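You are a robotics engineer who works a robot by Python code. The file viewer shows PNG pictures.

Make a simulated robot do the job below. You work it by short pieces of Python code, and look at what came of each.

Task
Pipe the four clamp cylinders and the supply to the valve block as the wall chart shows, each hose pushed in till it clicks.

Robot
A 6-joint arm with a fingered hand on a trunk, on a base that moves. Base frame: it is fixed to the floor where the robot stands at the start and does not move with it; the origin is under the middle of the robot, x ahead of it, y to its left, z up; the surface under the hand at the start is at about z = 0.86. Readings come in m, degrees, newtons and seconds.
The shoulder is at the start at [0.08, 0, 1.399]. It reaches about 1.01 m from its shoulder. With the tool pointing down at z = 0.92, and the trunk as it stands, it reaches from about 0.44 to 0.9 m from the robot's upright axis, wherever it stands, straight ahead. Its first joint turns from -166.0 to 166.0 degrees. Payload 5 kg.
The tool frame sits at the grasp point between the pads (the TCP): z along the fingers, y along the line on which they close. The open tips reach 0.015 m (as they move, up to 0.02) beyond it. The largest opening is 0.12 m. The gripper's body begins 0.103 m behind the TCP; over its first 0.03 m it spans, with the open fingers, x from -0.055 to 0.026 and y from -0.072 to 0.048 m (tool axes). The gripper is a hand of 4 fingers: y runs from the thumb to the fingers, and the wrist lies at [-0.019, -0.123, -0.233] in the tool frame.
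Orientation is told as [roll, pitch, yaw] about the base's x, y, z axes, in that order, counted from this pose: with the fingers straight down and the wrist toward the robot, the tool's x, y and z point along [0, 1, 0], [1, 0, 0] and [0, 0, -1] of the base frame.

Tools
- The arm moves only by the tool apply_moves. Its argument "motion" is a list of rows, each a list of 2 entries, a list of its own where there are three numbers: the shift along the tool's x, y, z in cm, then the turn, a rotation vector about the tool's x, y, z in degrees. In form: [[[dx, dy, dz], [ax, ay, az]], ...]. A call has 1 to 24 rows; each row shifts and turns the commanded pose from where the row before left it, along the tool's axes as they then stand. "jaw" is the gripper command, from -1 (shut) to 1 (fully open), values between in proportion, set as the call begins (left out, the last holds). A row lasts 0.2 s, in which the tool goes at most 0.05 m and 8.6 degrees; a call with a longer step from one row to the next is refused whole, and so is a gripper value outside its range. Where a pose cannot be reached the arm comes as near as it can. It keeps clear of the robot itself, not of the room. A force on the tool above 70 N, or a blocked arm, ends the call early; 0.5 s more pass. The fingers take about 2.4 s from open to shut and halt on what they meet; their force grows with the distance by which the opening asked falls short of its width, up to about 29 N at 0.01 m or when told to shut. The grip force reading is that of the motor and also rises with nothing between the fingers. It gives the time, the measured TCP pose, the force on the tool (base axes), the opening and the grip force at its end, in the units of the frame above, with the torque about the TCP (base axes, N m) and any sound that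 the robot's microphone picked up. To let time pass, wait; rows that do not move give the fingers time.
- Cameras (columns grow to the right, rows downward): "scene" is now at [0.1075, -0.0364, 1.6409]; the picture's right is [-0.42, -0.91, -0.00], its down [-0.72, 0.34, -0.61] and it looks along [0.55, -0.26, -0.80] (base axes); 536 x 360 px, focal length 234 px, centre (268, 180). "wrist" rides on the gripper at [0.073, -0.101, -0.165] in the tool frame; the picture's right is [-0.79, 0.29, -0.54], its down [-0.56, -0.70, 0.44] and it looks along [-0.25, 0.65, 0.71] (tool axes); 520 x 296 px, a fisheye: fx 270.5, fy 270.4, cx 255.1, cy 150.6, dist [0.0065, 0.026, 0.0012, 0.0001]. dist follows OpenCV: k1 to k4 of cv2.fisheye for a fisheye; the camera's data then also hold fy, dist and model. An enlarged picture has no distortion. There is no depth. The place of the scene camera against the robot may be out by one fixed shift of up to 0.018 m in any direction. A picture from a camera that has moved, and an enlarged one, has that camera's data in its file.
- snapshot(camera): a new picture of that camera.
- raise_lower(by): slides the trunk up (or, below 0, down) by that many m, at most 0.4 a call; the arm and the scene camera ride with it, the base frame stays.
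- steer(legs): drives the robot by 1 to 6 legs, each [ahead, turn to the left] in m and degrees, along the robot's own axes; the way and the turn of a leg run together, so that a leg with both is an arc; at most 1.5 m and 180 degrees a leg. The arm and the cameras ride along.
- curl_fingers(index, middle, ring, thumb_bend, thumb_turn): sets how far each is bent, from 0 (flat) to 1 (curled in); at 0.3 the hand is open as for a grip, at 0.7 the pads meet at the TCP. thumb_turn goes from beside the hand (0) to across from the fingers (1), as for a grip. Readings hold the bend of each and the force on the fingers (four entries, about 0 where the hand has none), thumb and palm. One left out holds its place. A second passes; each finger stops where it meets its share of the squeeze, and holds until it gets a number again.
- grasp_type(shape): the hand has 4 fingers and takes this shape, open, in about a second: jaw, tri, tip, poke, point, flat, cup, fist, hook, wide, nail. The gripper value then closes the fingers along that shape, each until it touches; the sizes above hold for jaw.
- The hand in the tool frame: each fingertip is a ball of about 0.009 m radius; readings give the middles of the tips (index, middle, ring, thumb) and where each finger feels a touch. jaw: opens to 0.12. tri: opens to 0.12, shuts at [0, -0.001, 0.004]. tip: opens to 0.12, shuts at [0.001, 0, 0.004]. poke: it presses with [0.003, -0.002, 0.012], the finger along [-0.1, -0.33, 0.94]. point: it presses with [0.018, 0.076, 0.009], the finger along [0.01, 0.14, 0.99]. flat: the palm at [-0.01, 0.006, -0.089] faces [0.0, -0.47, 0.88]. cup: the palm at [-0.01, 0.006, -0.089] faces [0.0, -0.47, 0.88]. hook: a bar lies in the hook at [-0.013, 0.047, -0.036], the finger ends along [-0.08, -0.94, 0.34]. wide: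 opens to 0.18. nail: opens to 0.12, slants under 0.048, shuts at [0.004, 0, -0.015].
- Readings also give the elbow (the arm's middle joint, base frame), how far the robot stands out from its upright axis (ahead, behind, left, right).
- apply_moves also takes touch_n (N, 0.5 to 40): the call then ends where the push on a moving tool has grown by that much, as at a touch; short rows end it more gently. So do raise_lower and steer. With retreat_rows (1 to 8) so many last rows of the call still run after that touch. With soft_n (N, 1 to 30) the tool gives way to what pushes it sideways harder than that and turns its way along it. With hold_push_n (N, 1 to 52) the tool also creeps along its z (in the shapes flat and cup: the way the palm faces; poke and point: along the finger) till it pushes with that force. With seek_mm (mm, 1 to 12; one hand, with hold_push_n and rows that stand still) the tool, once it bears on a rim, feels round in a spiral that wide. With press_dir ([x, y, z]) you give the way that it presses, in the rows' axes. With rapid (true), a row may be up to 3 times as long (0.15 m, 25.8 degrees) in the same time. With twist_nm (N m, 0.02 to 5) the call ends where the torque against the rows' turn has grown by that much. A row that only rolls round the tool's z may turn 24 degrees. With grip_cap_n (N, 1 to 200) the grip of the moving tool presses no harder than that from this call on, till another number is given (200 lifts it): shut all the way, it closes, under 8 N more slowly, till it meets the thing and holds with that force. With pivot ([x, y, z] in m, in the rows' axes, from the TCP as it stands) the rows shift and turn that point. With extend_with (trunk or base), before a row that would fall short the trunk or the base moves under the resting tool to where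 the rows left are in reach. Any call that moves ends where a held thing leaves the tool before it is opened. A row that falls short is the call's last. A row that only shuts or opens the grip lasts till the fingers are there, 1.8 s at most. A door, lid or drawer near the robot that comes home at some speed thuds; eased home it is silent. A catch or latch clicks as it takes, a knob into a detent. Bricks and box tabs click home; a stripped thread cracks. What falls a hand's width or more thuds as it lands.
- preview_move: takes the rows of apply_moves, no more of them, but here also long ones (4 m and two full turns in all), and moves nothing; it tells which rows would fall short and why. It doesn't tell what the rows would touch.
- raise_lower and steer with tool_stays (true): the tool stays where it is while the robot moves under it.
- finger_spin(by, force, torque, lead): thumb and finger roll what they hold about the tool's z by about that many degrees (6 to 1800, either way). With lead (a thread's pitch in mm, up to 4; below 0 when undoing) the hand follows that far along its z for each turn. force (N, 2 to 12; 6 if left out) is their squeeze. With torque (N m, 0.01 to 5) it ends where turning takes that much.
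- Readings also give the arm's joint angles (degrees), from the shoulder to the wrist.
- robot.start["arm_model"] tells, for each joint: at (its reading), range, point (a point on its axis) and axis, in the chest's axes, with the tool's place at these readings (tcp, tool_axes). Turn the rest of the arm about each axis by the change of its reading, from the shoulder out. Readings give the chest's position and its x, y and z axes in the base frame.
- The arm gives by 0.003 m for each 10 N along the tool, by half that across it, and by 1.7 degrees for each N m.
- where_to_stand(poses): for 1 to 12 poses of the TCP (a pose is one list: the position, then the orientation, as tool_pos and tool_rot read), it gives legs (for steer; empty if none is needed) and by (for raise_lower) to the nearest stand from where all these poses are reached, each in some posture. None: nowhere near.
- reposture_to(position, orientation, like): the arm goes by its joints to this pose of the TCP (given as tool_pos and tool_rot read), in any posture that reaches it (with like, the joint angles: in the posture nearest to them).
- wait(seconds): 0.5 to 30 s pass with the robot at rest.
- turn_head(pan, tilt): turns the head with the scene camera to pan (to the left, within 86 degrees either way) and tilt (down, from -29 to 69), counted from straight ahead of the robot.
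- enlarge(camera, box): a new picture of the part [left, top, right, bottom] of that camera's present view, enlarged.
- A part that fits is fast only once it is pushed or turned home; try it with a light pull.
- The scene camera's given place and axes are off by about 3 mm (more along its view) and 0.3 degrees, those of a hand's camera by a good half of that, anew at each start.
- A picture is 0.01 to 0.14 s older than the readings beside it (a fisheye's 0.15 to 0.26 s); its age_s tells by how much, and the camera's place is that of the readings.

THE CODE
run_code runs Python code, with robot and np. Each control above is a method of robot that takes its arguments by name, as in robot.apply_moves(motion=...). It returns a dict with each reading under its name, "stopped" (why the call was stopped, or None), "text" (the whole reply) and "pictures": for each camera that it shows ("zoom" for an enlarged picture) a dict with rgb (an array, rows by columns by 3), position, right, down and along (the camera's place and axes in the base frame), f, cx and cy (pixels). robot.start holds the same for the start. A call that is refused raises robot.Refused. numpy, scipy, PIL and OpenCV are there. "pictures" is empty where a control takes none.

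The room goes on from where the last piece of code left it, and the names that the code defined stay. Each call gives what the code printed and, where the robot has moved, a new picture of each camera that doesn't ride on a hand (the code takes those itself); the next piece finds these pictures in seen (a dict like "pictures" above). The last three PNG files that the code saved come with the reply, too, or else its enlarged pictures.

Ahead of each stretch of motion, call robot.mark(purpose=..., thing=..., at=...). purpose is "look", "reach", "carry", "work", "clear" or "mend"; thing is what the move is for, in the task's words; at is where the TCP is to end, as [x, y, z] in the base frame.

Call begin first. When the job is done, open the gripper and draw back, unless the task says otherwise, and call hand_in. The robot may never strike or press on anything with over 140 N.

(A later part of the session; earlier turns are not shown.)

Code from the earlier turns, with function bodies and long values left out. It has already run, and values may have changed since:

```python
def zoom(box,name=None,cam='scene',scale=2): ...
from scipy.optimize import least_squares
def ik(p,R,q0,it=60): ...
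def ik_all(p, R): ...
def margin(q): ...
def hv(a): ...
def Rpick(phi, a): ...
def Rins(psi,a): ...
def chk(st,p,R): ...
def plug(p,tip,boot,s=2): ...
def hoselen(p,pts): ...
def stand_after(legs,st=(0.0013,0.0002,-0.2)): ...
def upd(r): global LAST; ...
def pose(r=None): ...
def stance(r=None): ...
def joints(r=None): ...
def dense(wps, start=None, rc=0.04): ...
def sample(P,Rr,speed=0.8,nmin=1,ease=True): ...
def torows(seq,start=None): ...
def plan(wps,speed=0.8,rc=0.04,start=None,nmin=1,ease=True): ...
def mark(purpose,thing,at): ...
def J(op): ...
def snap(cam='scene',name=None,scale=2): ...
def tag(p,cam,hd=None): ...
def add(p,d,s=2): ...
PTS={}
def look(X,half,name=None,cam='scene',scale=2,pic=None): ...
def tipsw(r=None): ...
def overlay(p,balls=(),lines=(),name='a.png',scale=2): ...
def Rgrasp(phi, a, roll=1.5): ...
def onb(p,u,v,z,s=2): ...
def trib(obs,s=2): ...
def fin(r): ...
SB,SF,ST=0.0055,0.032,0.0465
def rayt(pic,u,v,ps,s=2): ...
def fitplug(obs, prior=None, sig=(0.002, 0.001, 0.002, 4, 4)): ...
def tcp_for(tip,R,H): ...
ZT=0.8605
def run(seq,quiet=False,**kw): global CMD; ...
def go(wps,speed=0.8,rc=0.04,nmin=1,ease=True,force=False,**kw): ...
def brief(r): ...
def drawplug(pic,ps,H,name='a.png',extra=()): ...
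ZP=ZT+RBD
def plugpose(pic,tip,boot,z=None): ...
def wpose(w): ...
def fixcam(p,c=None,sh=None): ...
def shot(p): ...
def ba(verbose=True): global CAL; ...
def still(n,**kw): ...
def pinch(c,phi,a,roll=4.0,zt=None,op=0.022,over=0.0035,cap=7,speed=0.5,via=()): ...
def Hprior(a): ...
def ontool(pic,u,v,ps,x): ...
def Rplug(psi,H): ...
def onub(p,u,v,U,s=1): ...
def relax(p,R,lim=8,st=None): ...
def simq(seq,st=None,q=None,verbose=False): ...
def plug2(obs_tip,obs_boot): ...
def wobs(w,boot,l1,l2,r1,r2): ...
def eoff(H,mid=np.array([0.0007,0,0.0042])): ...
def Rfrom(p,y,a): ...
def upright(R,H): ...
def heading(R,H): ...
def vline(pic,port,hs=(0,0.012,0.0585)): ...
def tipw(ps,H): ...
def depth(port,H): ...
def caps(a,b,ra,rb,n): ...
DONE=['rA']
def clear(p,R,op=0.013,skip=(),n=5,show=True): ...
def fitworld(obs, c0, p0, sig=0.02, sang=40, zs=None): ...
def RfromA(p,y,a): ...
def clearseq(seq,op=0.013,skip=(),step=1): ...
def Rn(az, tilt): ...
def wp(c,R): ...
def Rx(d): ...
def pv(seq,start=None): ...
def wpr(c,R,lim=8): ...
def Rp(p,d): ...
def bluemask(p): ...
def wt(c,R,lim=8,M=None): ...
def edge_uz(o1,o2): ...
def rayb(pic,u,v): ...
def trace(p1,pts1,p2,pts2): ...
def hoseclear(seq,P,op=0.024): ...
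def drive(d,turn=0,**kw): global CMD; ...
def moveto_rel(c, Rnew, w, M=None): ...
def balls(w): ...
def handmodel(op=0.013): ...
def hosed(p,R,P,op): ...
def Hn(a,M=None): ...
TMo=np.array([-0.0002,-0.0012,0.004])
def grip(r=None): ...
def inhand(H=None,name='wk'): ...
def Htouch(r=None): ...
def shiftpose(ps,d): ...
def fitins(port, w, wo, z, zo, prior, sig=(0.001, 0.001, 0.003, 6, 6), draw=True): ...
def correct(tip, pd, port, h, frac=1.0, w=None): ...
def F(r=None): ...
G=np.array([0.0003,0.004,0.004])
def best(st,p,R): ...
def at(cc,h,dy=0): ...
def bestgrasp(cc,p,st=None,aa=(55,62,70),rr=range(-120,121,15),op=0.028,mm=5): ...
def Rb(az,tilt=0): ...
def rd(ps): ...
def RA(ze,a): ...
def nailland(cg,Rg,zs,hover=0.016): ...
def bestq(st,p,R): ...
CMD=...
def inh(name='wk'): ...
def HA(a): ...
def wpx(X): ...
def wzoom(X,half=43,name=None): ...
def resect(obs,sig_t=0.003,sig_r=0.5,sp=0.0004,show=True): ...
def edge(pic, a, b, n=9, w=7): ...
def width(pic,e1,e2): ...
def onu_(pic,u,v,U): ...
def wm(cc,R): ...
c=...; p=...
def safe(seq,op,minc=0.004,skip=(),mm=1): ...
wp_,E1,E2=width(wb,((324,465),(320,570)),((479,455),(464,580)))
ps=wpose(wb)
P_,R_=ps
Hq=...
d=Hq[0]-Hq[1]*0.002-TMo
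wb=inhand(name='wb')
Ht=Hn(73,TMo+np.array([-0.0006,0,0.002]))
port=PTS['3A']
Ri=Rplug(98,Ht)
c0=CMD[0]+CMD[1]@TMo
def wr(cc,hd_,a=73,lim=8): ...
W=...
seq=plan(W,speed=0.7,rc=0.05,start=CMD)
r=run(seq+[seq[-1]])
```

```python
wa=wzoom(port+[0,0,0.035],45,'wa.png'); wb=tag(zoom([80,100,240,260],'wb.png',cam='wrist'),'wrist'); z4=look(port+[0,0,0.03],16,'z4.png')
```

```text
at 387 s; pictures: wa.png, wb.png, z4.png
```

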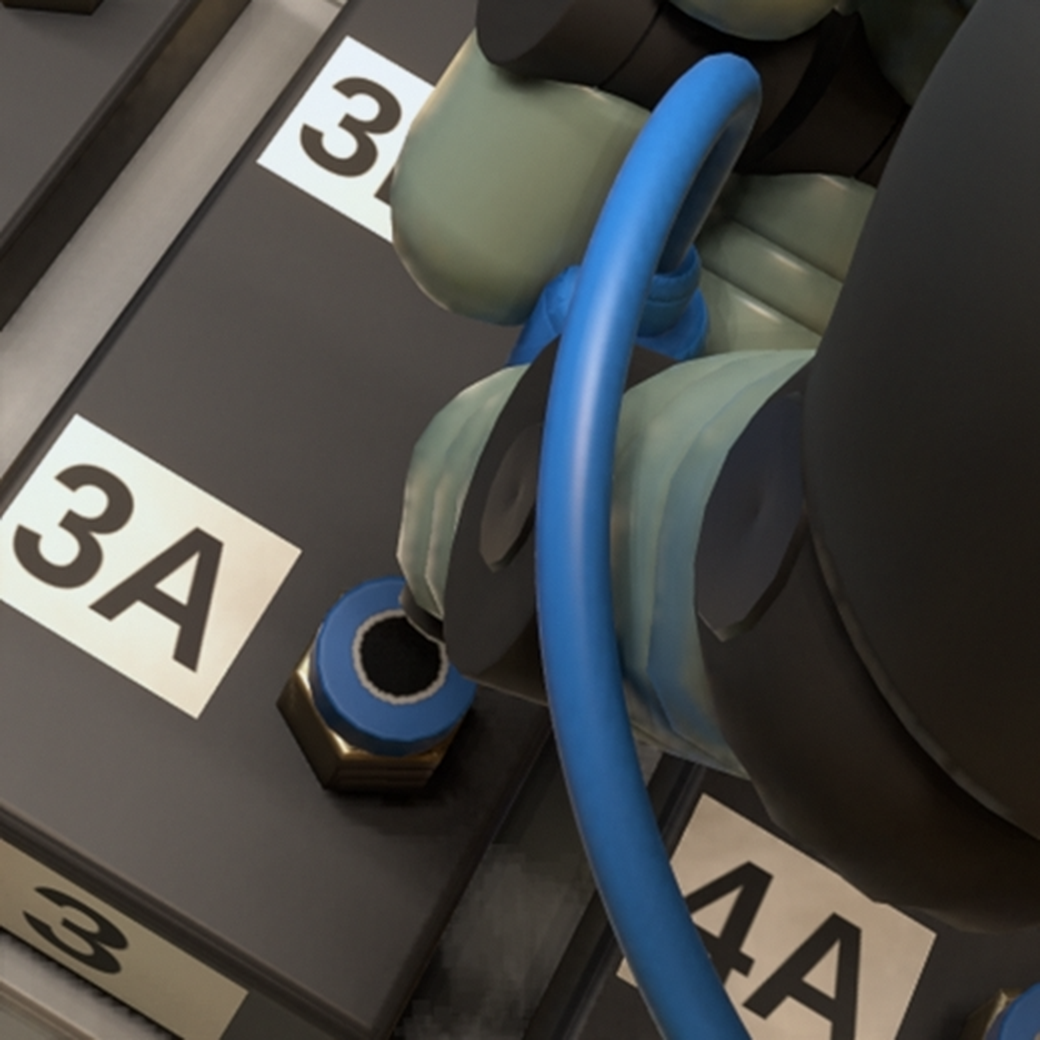

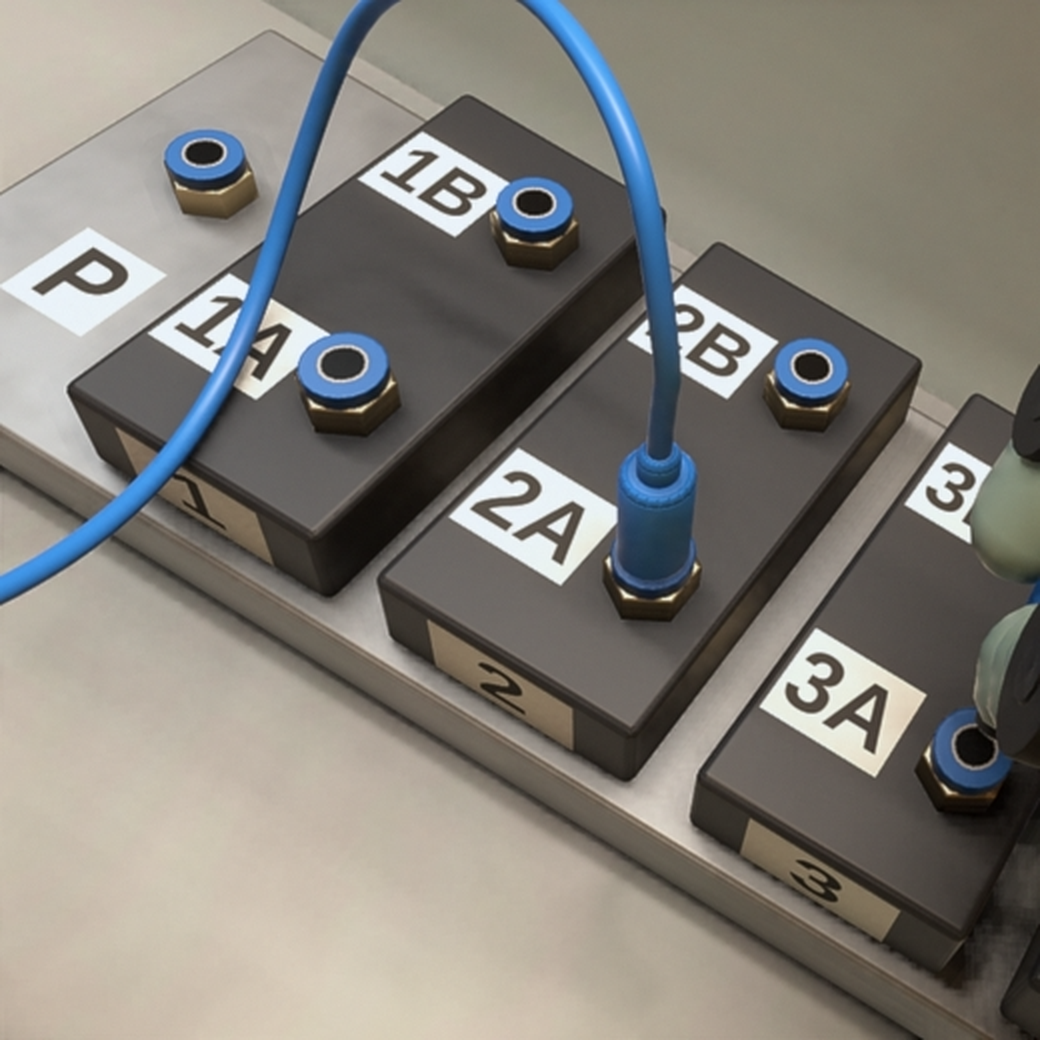

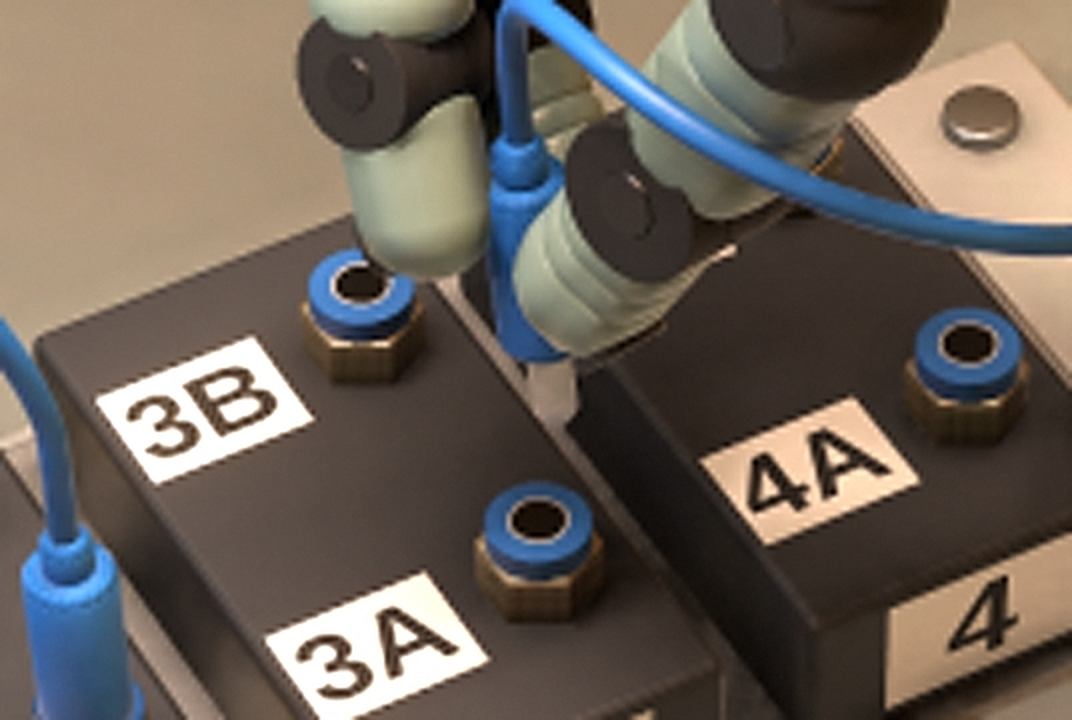

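```python
def fit2(port,wports,wplug,zports,zplug,prior,sig=(0.001,0.0012,0.003,6,6),draw=None):
    wpic=wports[0][0]; P_,R_=wpose(wpic); Tw,Rw=resect(wports); Tz,Rz_=resect(zports,sig_t=0.002,sig_r=0.15,sp=0.0003)
    P2=Tw(P_); R2=Rw@R_; C0,p0=prior; e1=np.cross([0,1,0],p0); e1/=np.linalg.norm(e1); e2=np.cross(p0,e1)
    RS=[]
    for L,T_,Q_ in ((wplug,Tw,Rw),(zplug,Tz,Rz_)):
        for pic,k,u,v,val in L:
            o,d=rayb(pic,u,v); RS.append((T_(o),Q_@d,k,val))
    def un(x):
        p=p0+e1*x[3]+e2*x[4]; return C0+e1*x[0]+e2*x[1]+p0*x[2],p/np.linalg.norm(p)
    def f(x):
        C,p=un(x); Cw=P2+R2@C; pw=R2@p; r=list(x/np.array([sig[0],sig[1],sig[2],np.radians(sig[3]),np.radians(sig[4])]))
        for o,d,k,val in RS:
            if k=='pt': r+=list(np.cross(Cw+pw*(val-0.018)-o,d)/0.0005)
            else:
                n=np.cross(d,pw); n/=np.linalg.norm(n); r.append((abs((Cw-o)@n)-val)/0.0003)
        return np.array(r)
    s=least_squares(f,np.zeros(5),x_scale=[.001,.001,.001,.02,.02]); C,p=un(s.x); tipf=lambda x:P2+R2@(un(x)[0]+un(x)[1]*(ST-0.018)); tip=tipf(s.x)
    Jt=np.array([(tipf(s.x+1e-6*v)-tip)/1e-6 for v in np.eye(5)]).T; sd=np.sqrt(np.diag(Jt@np.linalg.pinv(s.jac.T@s.jac)@Jt.T))
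    print('C',C,'a %.1f yaw %.1f'%(np.degrees(np.arctan2(p[2],-p[0])),np.degrees(np.arcsin(p[1]))),'maxres %.1f'%np.abs(s.fun).max(),'tip-port',np.round((tip-port)*1000,1),'sd',np.round(sd*1000,1),'dir',R2@p)
    if draw is not None:
        o=rayb(draw,0,0)[0]; inv=lambda X:o+Rz_.T@(X-Tz(o)); drawplug(draw,(inv(P2),Rz_.T@R2),(C,p),'zko.png')
    return (C,p),tip,R2@p
H,tip,pd=fit2(port,[(wa,'3A',401,657),(wb,'P',204,152),(wb,'1B',534,203),(wb,'1A',345,362),(wb,'2B',811,367)],[(wa,'sil',540,298,0.0061),(wa,'sil',511,362,0.0061),(wa,'sil',709,322,0.0061),(wa,'sil',699,266,0.0036)],[(z4,'3A',538,519),(z4,'4A',967,343),(z4,'3B',361,284)],[(z4,'pt',517,143,0.0),(z4,'pt',556,414,0.0465),(z4,'pt',546,326,0.032),(z4,'sil',489,200,0.0061),(z4,'sil',498,332,0.0061),(z4,'sil',529,385,0.003),(z4,'sil',577,385,0.003)],Ht,draw=z4)
```

```text
cam shift mm [-0.2 -1.1  1.2] sd [1.5 1.3 1.4] rot deg [-0.29 -0.16  0.13] res [0.1 0.  0.2 0.4 0.2]
cam shift mm [-0.5 -0.   0.3] sd [1.7 1.6 1.7] rot deg [-0.02  0.01 -0.02] res [0.1 0.1 0.1]
C [-0.0006  0.0007  0.0078] a 71.1 yaw -5.2 maxres 2.4 tip-port [ 0.  -3.1 19.6] sd [0.7 0.4 0.7] dir [-0.078  -0.0437 -0.996 ]
at 387 s; pictures: zko.png
```

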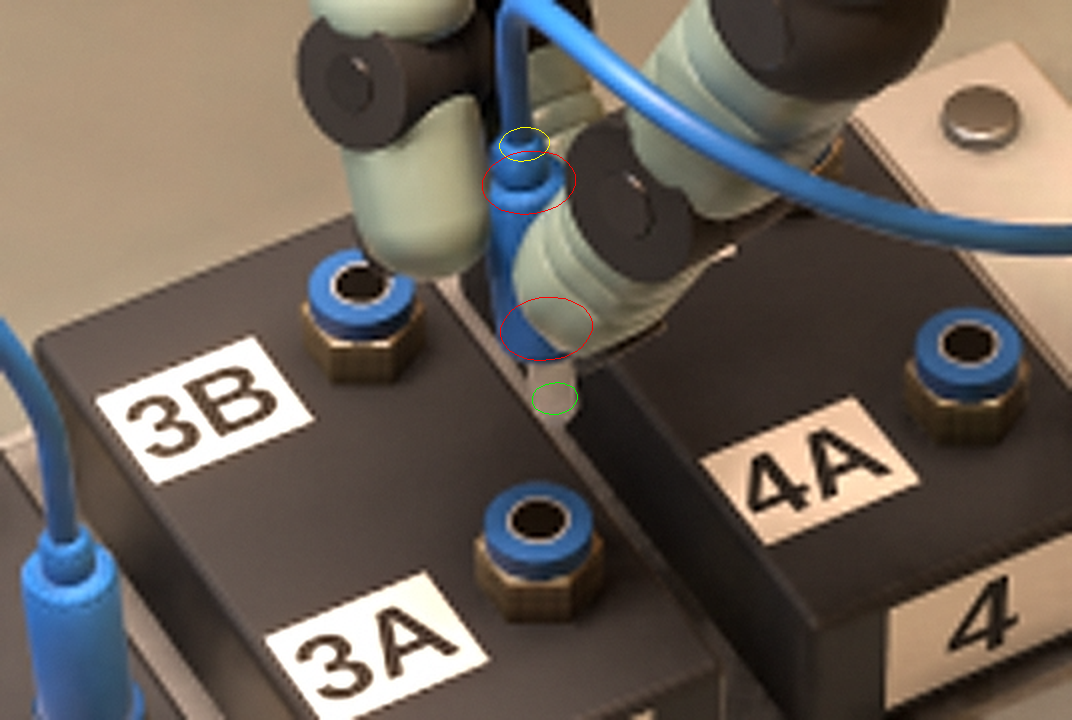

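```python
HH=H; tg=correct(tip,pd,port,0.003); seq=plan([tg],speed=0.22,start=CMD); safe(seq,0.012,skip=[('*','3Afit')])
mark('work','blue hose into 3A',tg[0]-[0,0,0.017])
r=run(seq+[seq[-1]]); grip(r)
w4=tag(snap('wrist'),'wrist'); wa=wzoom(port+[0,0,0.025],45,'wa.png'); wb=tag(zoom([80,90,240,250],'wb.png',cam='wrist'),'wrist'); z4=look(port+[0,0,0.03],16,'z4.png')
```

```text
{'n': 5, 'margin': 36.1, 'err': 0.0, 'step': 1.8, 'elbowz': 1.167, 'wristz': 1.194, 'wall': 0.424, 'q': array([-53.2,  54. ,  38.7,  42.6, -76.1, -44.9])}
  min clearance 32 mm mtip-valves at row 4 of 5
t 388.1 p [ 0.7935 -0.7722  0.9642] F [ 0.1 -1.7 -0.5] grip 11.8 q [-53.1  53.8  38.9  42.9 -76.  -45.1] stop: None []
  err mm [0.3 0.5 0.3] deg 0.36
  t 388.1 open 2.9 ff 6.1 8.1 11.6 palm 0.0 grip 11.8 | [10.9  9.8  4.8] d [-4.3 -4.  -3.1] | [-11.1   9.6   5.6] d [ 5.9 -2.8  3.2] | [  1.4 -10.7   3.3] d [-1.5  6.6  0.8]  []
at 388 s; pictures: scene, wa.png, wb.png, z4.png
```

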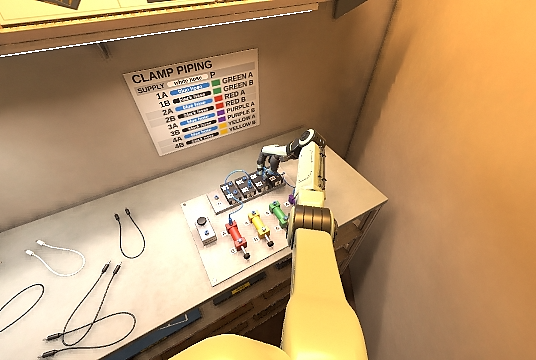

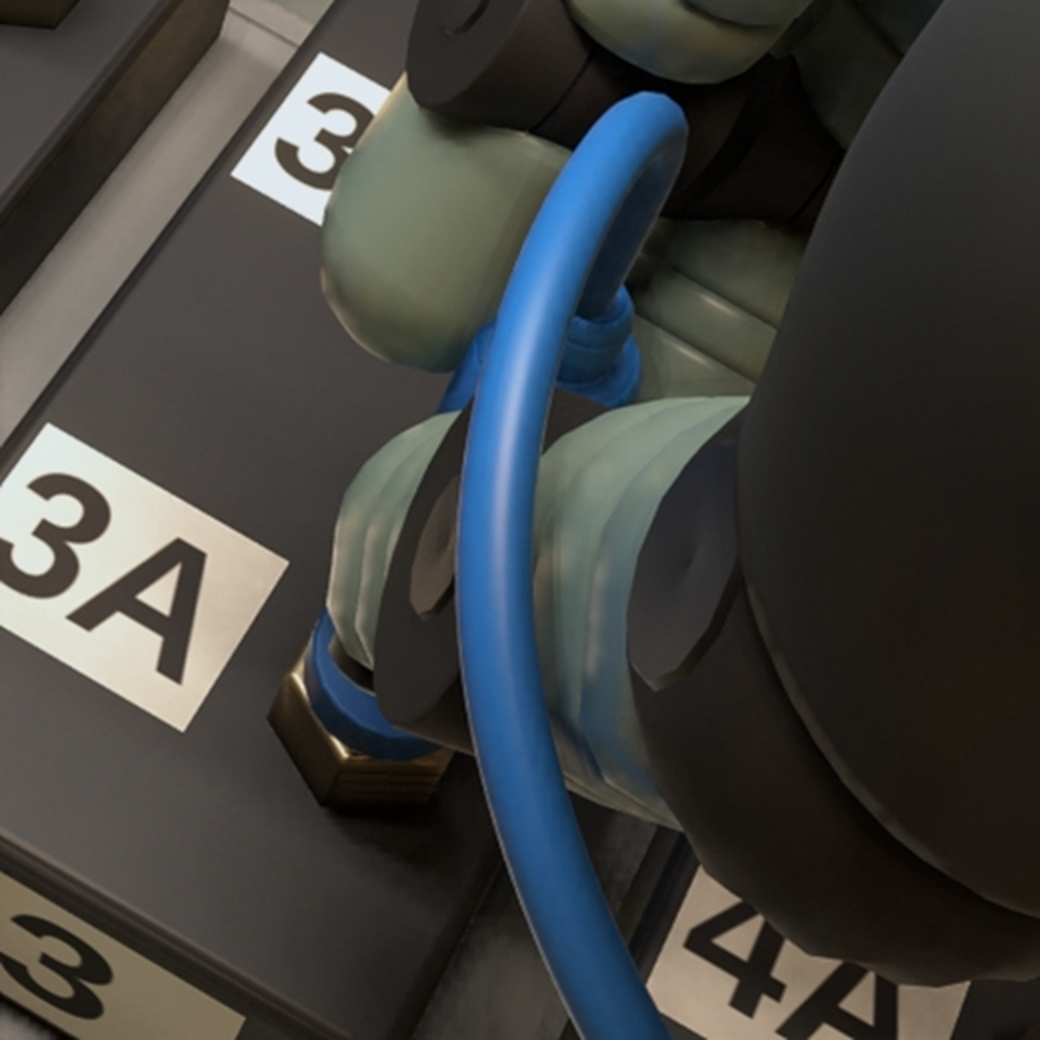

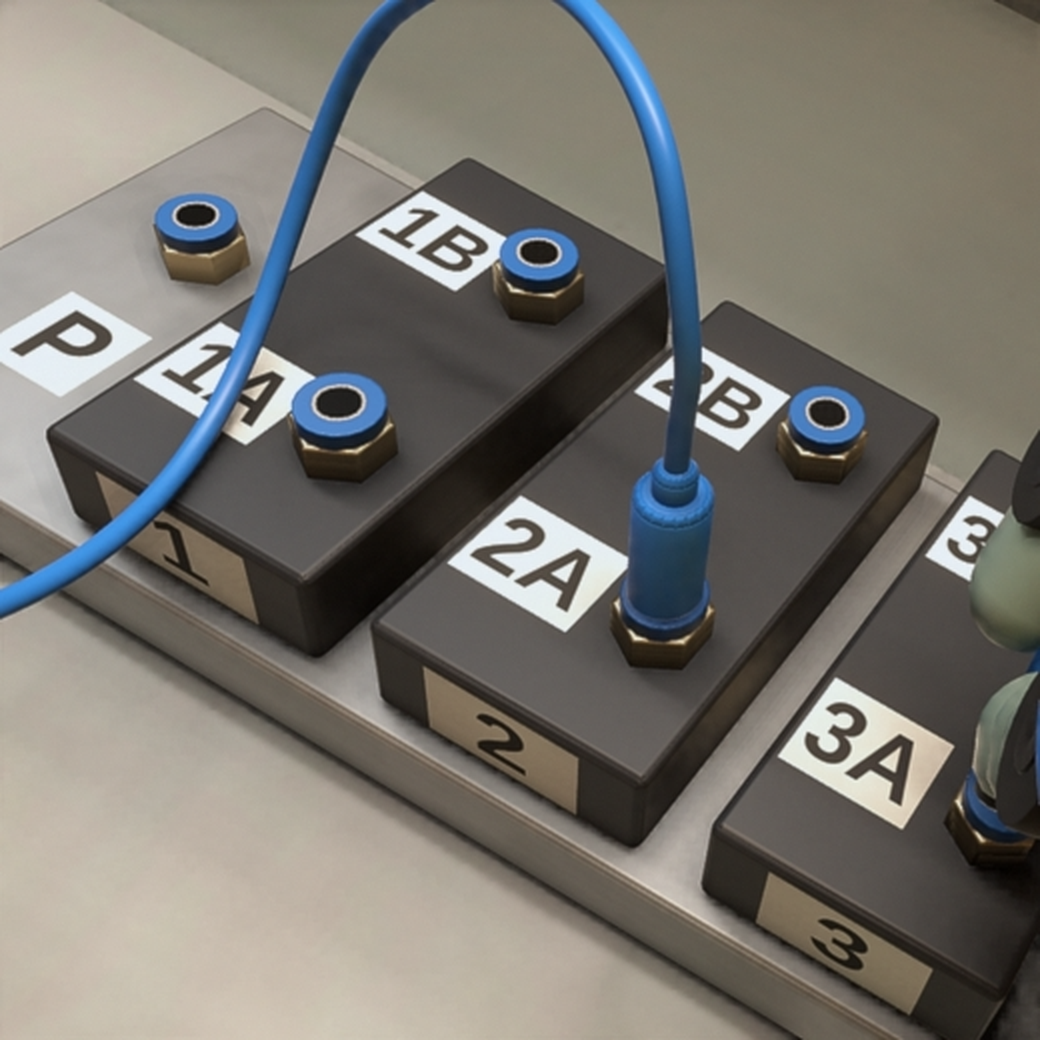

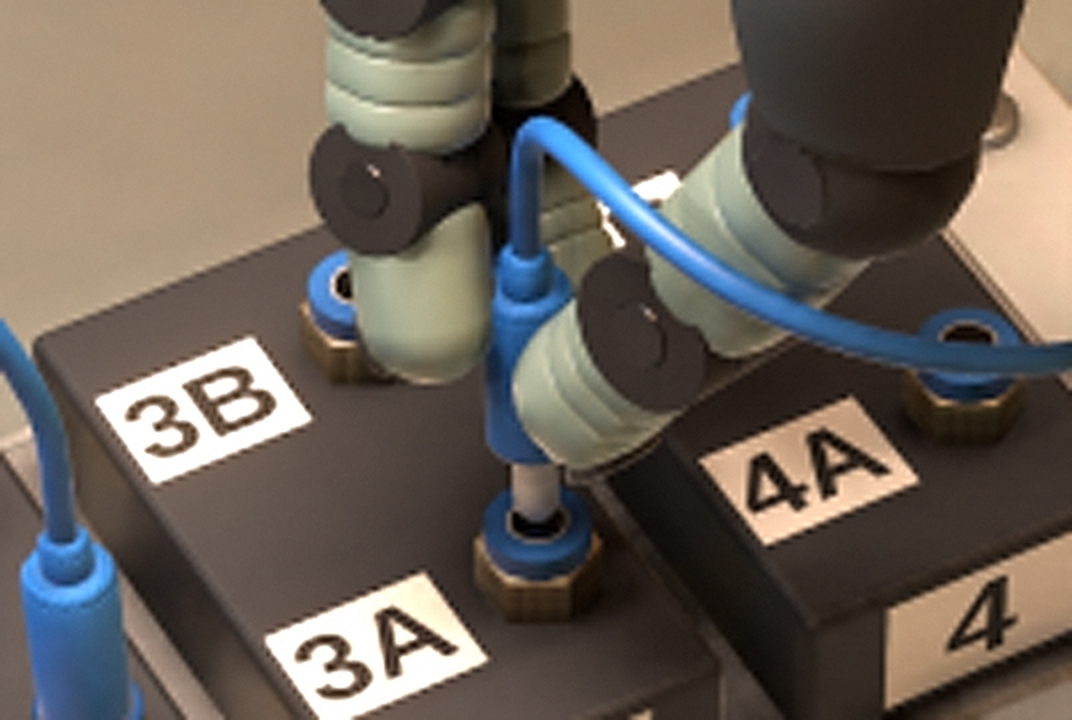

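```python
H,tip,pd=fit2(port,[(wb,'P',196,215),(wb,'1B',539,253),(wb,'1A',339,403),(wb,'2B',826,411)],[(wa,'sil',472,345,0.0061),(wa,'sil',439,410,0.0061),(wa,'sil',640,372,0.0061),(wa,'sil',633,310,0.0036)],[(z4,'3A',538,519),(z4,'4A',967,344),(z4,'3B',361,284)],[(z4,'pt',524,255,0.0),(z4,'pt',536,511,0.0465),(z4,'pt',534,429,0.032),(z4,'sil',486,380,0.0061),(z4,'sil',488,435,0.0061),(z4,'sil',512,485,0.003),(z4,'sil',560,485,0.003)],H,sig=(0.001,0.001,0.0015,3,3))
d=port-tip; assert np.hypot(d[0],d[1])<0.0025
p0=CMD[0]+[d[0],d[1],0]
seq=[(p0+[0,0,-z_],CMD[1]) for z_ in (0.0003,0.002,0.004,0.006,0.008,0.0105,0.013,0.0155)]
r=run(seq,touch_n=6); grip(r); print(F(r),'descended',p0[2]-pose()[0][2]); z4=look(port+[0,0,0.03],16,'z4.png')
```

```text
cam shift mm [ 0.4 -2.5  1.6] sd [1.6 1.3 1.6] rot deg [-0.09 -0.03 -0.14] res [0.1 0.1 0.1 0.2]
cam shift mm [-0.5  0.1  0.3] sd [1.7 1.6 1.7] rot deg [-0.03  0.01 -0.  ] res [0.1 0.2 0.1]
C [-0.0013  0.0026  0.0096] a 71.3 yaw -6.9 maxres 2.1 tip-port [ 1.  -0.5  1.2] sd [0.6 0.4 0.6] dir [-0.0294  0.0002 -0.9996]
t 390.4 p [ 0.7941 -0.7725  0.953 ] F [ 2.5 -0.5  0. ] grip 11.8 q [-53.1  53.7  37.1  43.3 -74.6 -46.5] stop: stopped in row 8: the force on the tool changed by as much as was asked; the commanded pose now lies on the row's line, as far along as the tool got []
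  err mm [ 1.8 -0.3  4.6] deg 0.43
  t 390.4 open 3.5 ff 6.7 10.4 10.8 palm 0.1 grip 11.8 | [10.8  9.6  4.7] d [-5.3 -2.7 -2.8] | [-11.4  11.6   5. ] d [ 5.4 -4.9  4.8] | [ -0.2 -11.    3.2] d [-0.7  7.5 -0.4] stopped in row 8: the force on the tool changed by as much as was asked; the commanded pose now lies on the row's line, as far along as the tool got []
[ 2.5 -0.5  0. ] descended 0.010893539227711191
at 390 s; pictures: scene, z4.png
```

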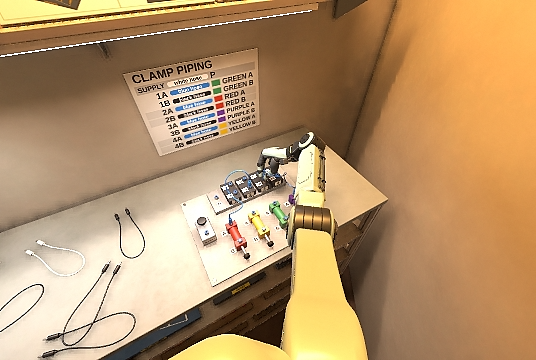

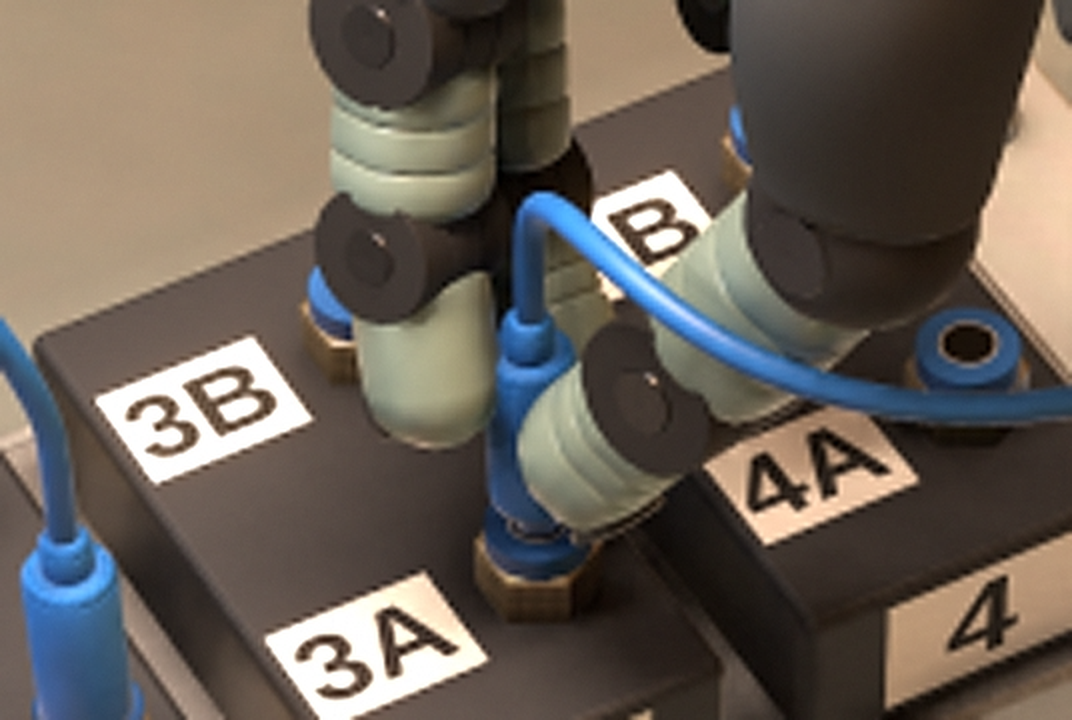

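```python
p0=CMD[0]+[0.0007,0,0]
r=run([(p0,CMD[1])]*4,jaw=-1,grip_cap_n=20,quiet=True); grip(r); print(F(r))
seq=[(p0+[0,0,-z_],CMD[1]) for z_ in np.arange(1,7)*0.002]
r=run(seq,touch_n=22); grip(r); print(F(r),'descended',p0[2]-pose()[0][2]); z4=look(port+[0,0,0.03],16,'z4.png')
```

```text
t 391.8 open 3.3 ff 9.9 14.5 12.7 palm 0.0 grip 14.1 | [10.7  6.8  3.8] d [-5.  -0.2 -2.2] | [-11.4  11.6   5. ] d [ 5.9 -5.   3.1] | [-0.7 -9.8  3.8] d [-1.8  7.5  0. ]  []
[-1.1 -0.4  0.7]
t 393.2 p [ 0.7935 -0.7716  0.9519] F [-2.5 -0.5 16.6] grip 20.3 q [-53.1  54.2  35.5  43.8 -73.6 -47.6] stop: None []
  err mm [-1.3  0.9 10.9] deg 0.52
  t 393.2 open 2.7 ff 9.6 13.2 21.0 palm 0.0 grip 20.3 | [10.7  6.8  3.8] d [-5.1 -0.1 -4.7] | [-11.6   9.2   4.5] d [ 4.6 -2.   5.9] | [-0.7 -9.8  3.8] d [-0.8  6.2 -0.3]  []
[-2.5 -0.5 16.6] descended 0.0010999999999999899
at 393 s; pictures: scene, z4.png
```

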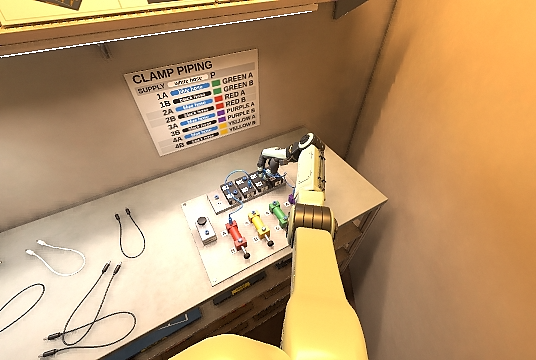

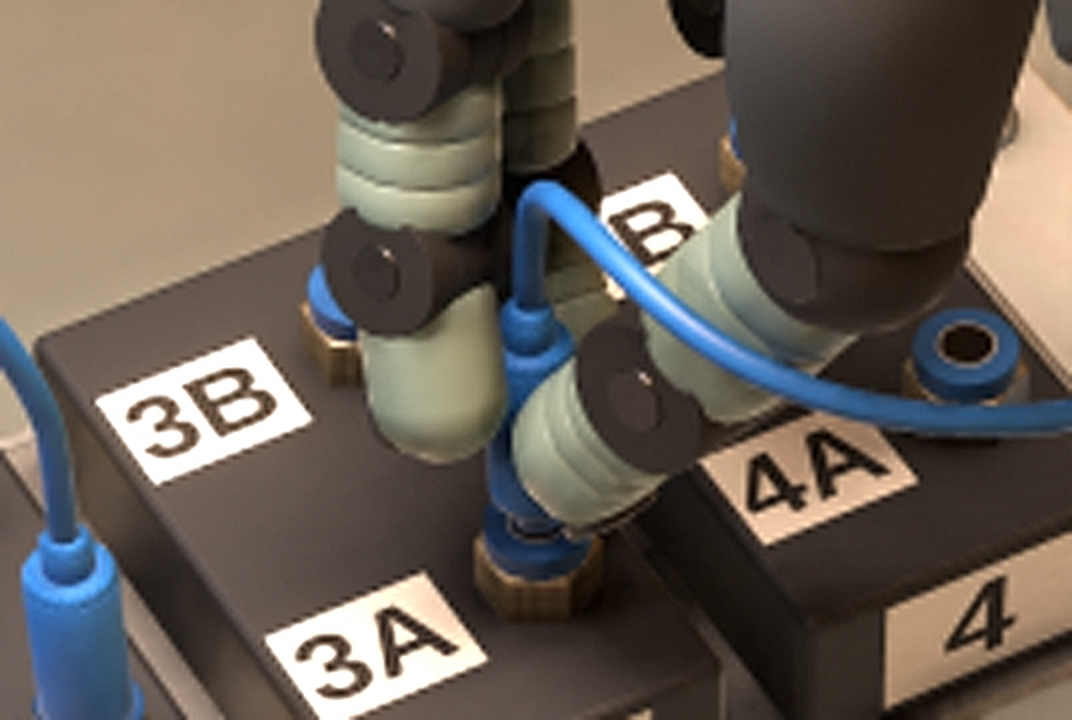

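```python
r=run([(p0+[0,0,-0.006],CMD[1]),(p0+[0,0,-0.002],CMD[1])],quiet=True); r=still(3,jaw=J(0.026)); grip(r); print(F(r))
Rv=Rins(98,88); dl=tip-(CMD[0]*0+tipw(wpose(wa),H))  # seen minus read
top=port+[0,0,0.0045+0.0265]
tg=(top+[0,0,0.011]-Rv@G-np.array([dl[0],dl[1],0]),Rv); print(dl,tg[0]-CMD[0])
seq=plan([tg],speed=0.5,start=CMD); safe(seq,0.026,skip=[('*','3Afit')])
r=run(seq+[seq[-1]]); grip(r)
z4=look(port+[0,0,0.03],16,'z4.png'); wa=inhand(name='wa')
```

```text
t 395.3 open 26.2 ff 0.0 0.1 0.0 palm 0.0 grip 0.1 | [10.6 22.2  5.7] | [-11.1  22.    4.6] | [  0.5 -22.7   3.7]  []
[-0.1  0.1  0.6]
[ 0.0005 -0.0031  0.0016] [-0.0045  0.0012  0.021 ]
{'n': 6, 'margin': 36.0, 'err': 0.0, 'step': 6.5, 'elbowz': 1.157, 'wristz': 1.204, 'wall': 0.429, 'q': array([-58.2,  46.2,  60.2,  25.2, -79. , -39.2])}
  min clearance 19 mm mtip-3Bfit at row 0 of 6
t 397.1 p [ 0.79   -0.7707  0.9733] F [-0.7 -0.5 -1.2] grip 0.0 q [-58.2  45.9  61.   25.1 -79.5 -39. ] stop: None []
  err mm [-0.3  0.6  1.3] deg 0.10
  t 397.1 open 25.8 ff 0.0 0.0 0.0 palm 0.1 grip 0.0 | [10.6 22.2  5.7] | [-11.1  22.    4.6] | [  0.5 -22.7   3.7]  []
at 397 s; pictures: scene, z4.png, wa.png
```

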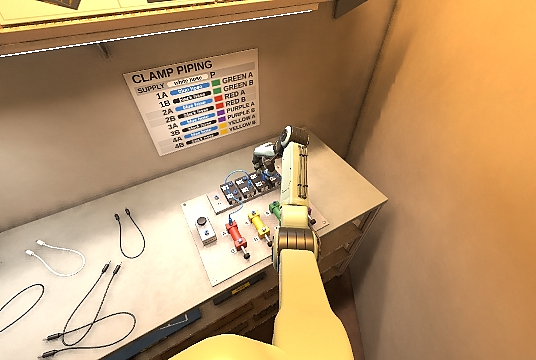

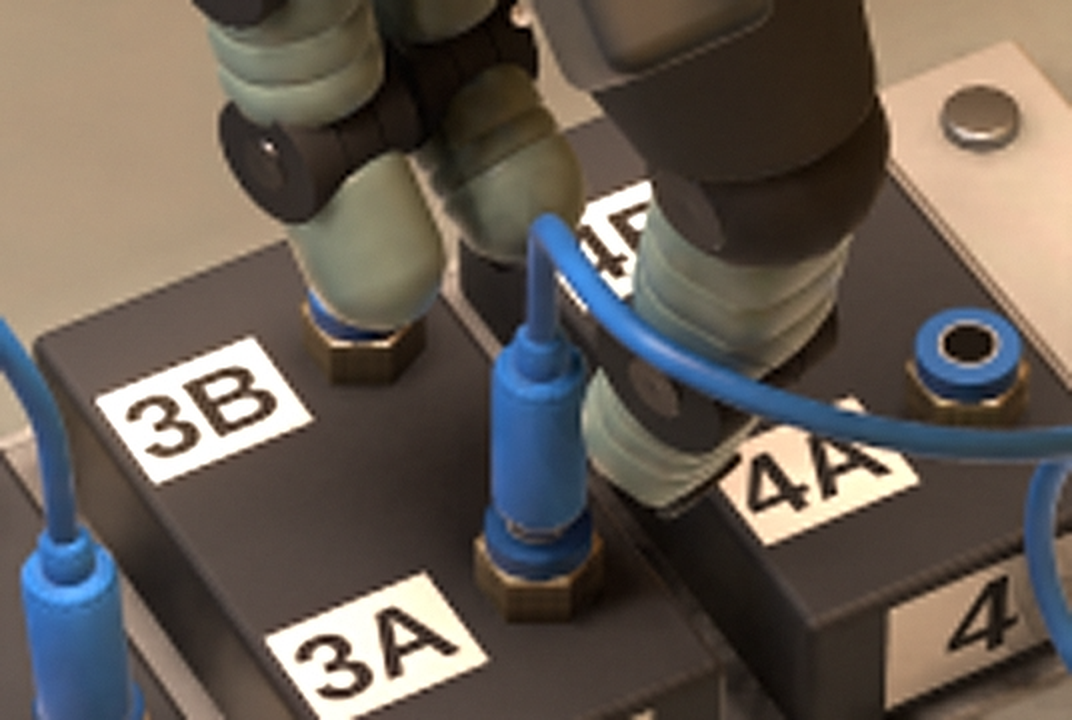

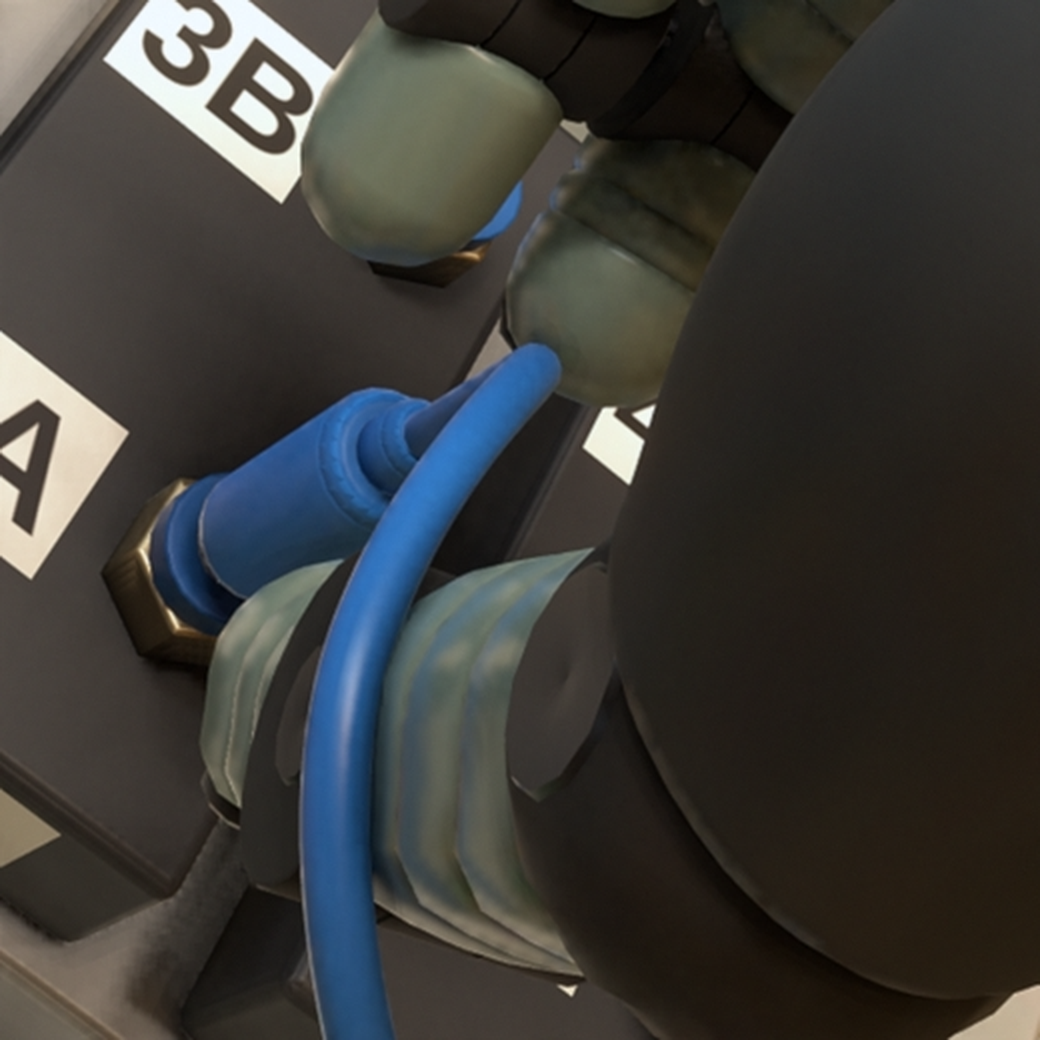

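```python
P_,R_=wpose(wa); tp=onb(wa,425,432,port[2]+0.0355+0.0016); print('boot top',tp,'in tool',R_.T@(tp-P_))
Xs,e_=trib([(wa,425,432),(z4,542,337)]); print(Xs,e_)
d=tp-(P_+R_@G); d[2]=0; print(np.round(d*1000,1)); assert np.linalg.norm(d)<0.005
p1=CMD[0]+d
r=run([(p1,CMD[1])]*4,jaw=-1,grip_cap_n=4,quiet=True); grip(r); print(F(r))
seq=[(p1+[0,0,-z_],CMD[1]) for z_ in np.arange(1,9)*0.0022]
r=run(seq,touch_n=24); grip(r); print(F(r),'descended',p1[2]-pose()[0][2]); z4=look(port+[0,0,0.03],16,'z4.png')
```

```text
boot top [ 0.7917 -0.7724  0.9632] in tool [-0.0007  0.0041  0.0084]
[ 0.7895 -0.7712  0.9668] [0.0003 0.0003]
[ 0.2 -0.8  0. ]
  t 399.2 open 0.0 ff 0.1 0.1 0.0 palm 0.1 grip 4.1 | [11.   2.7  5.5] | [-10.7   3.3   5.4] | [ 0.2 -8.2  3.3]  []
[ 0.1  0.2 -0.3]
t 401.3 p [ 0.7889 -0.7731  0.9606] F [-0.6 -0.2 10.1] grip 3.7 q [-58.1  45.8  59.   25.5 -77.3 -40.1] stop: None [('heard', 'snap')]
  err mm [-1.6 -1.   6.2] deg 0.45
  t 401.3 open 0.0 ff 8.5 9.0 0.0 palm 0.0 grip 3.7 | [10.5  2.2  3.4] d [-4.2  0.4  4. ] | [-11.1   2.3   4.8] d [ 6.2 -2.4  3.7] | [ 0.3 -8.6  5.2]  [('heard', 'snap')]
[-0.6 -0.2 10.1] descended 0.011440165206840214
at 401 s; pictures: scene, z4.png
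```

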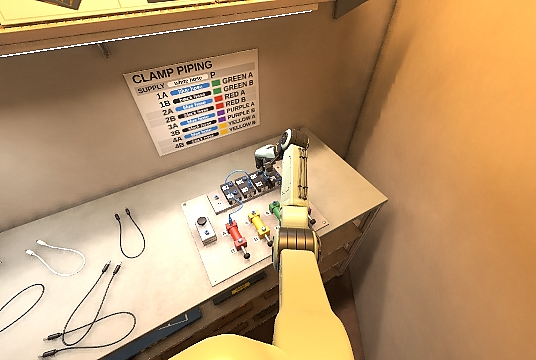

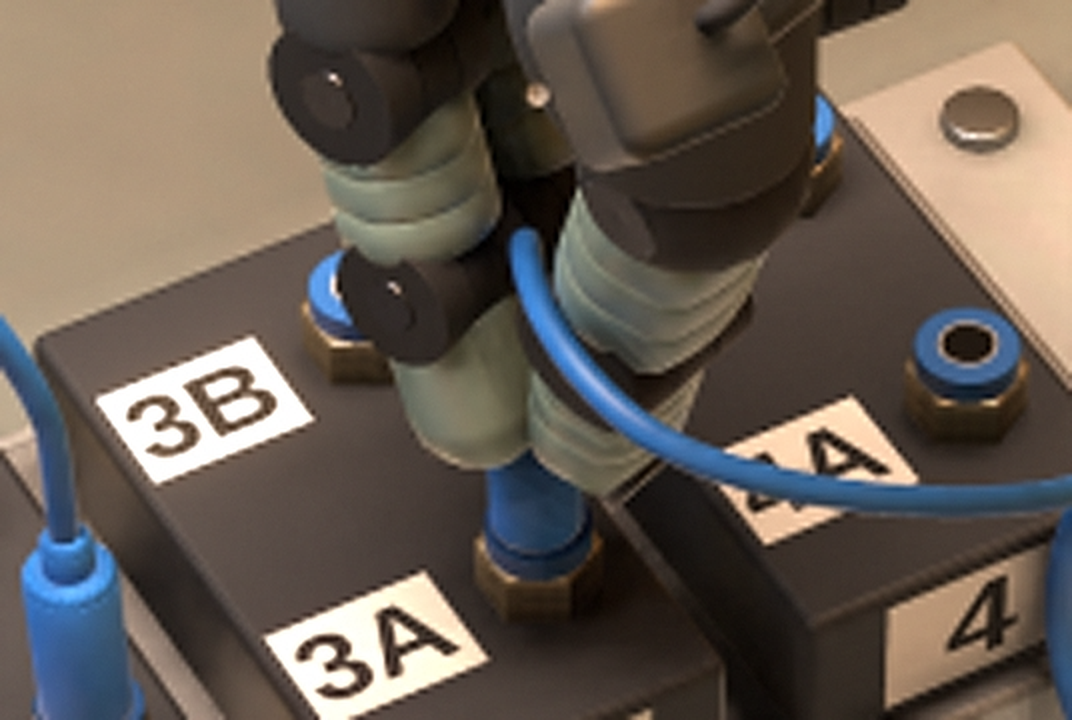

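```python
DONE.append('3A')
pa,Ra=pose(); p1=np.array([CMD[0][0],CMD[0][1],pa[2]])
mark('clear','blue hose at 3A',[0.66,-0.74,1.13])
r=run([(p1+[0,0,0.002],CMD[1]),(p1+[0,0,0.010],CMD[1])],jaw=J(0.026),quiet=True)
W=[(p1+[0.002,-0.006,0.06],CMD[1]),relax(p1+[-0.02,0,0.14],Rins(85,86)),relax(np.array([0.66,-0.74,1.13]),Rn(40,0))]
seq=plan(W,speed=0.85,rc=0.04,start=CMD); safe(seq,0.026,skip=[('*','3A')])
r=run(seq+[seq[-1]])
z3=look(np.array([0.74,-0.74,0.95]),62,'z3.png'); w4=tag(snap('wrist','w4.png'),'wrist')
b2R=np.array([0.821,0.3874,ZP+0.003]); b2L=np.array([0.8518,0.4142,ZP+0.003])
for nm,cc in (('R',b2R),('L',b2L)):
  for zc_ in (1.399,1.3,1.2):
    print(nm,zc_,[(vb,(lambda b:b[0] if b else None)(best((0.145,vb,-90,zc_),*wp(cc,Rn(-48,-18))))) for vb in (0.5,0.6,0.7,0.8)])
```

```text
{'n': 11, 'margin': 7.8, 'err': 0.0, 'step': 8.8, 'elbowz': 1.161, 'wristz': 1.348, 'wall': 0.437, 'q': array([ -67.3,   32.8,  115.8,  -16.7, -107.2,   14.3])}
  min clearance 44 mm itip-2Aplug at row 0 of 11
t 404.9 p [ 0.659  -0.7405  1.1315] F [0.7 0.6 1.2] grip 0.1 q [ -67.2   32.6  116.3  -16.5 -107.3   14.2] stop: None []
  err mm [-1.  -0.5  1.5] deg 0.37
R 1.399 [(0.5, None), (0.6, None), (0.7, None), (0.8, None)]
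R 1.3 [(0.5, None), (0.6, 10), (0.7, 18), (0.8, None)]
R 1.2 [(0.5, None), (0.6, None), (0.7, 3), (0.8, 13)]
L 1.399 [(0.5, None), (0.6, None), (0.7, None), (0.8, None)]
L 1.3 [(0.5, None), (0.6, None), (0.7, None), (0.8, None)]
L 1.2 [(0.5, None), (0.6, 7), (0.7, 11), (0.8, None)]
at 405 s; pictures: scene, z3.png, w4.png
```

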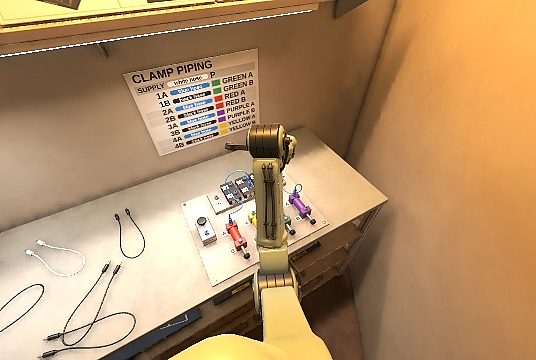

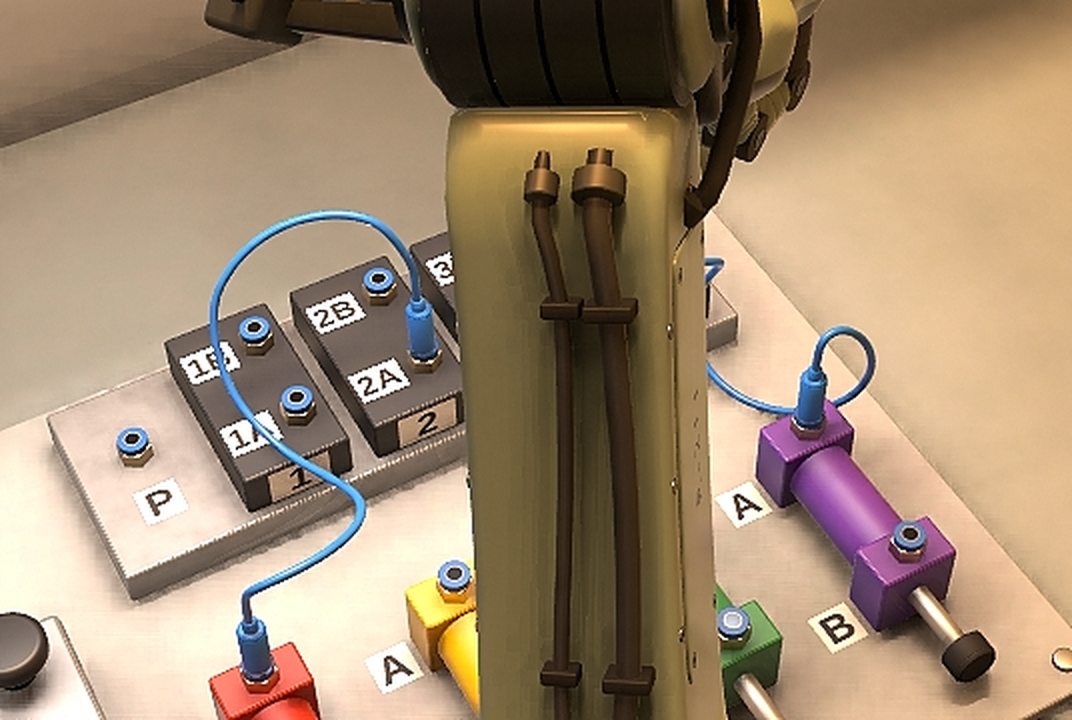

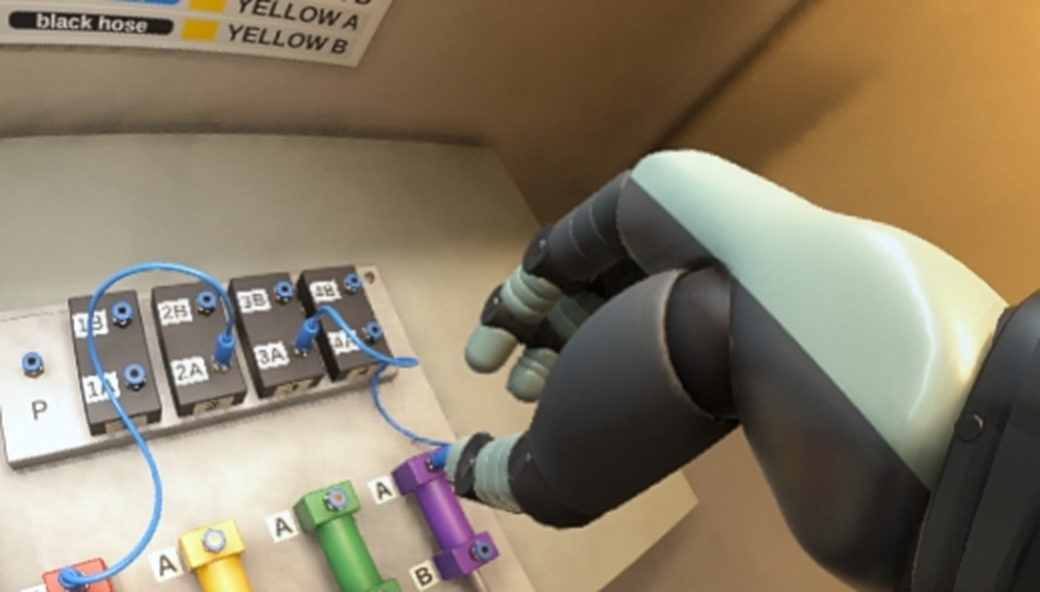

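```python
mark('reach','blue hose plug',b2R)
upd(robot.grasp_type(shape='nail')); SHAPE='nail'
r=drive(-1.075,1.5)
if not r['stopped']:
    r=upd(robot.raise_lower(by=-0.10)); CMD=pose(); print(stance(),pose()[0])
z1_=look(np.array([0.82,0.42,ZT]),45,'z1.png'); w4=tag(snap('wrist','w4.png'),'wrist')
```

```text
stance [  0.129   0.695 -89.237   1.398] None t 411.9
(np.float64(0.1302115403735504), np.float64(0.6962928082017991), np.float64(-89.26080149980504), np.float64(1.3024)) [0.6781 0.352  1.0302]
at 414 s; pictures: scene, z1.png, w4.png
```

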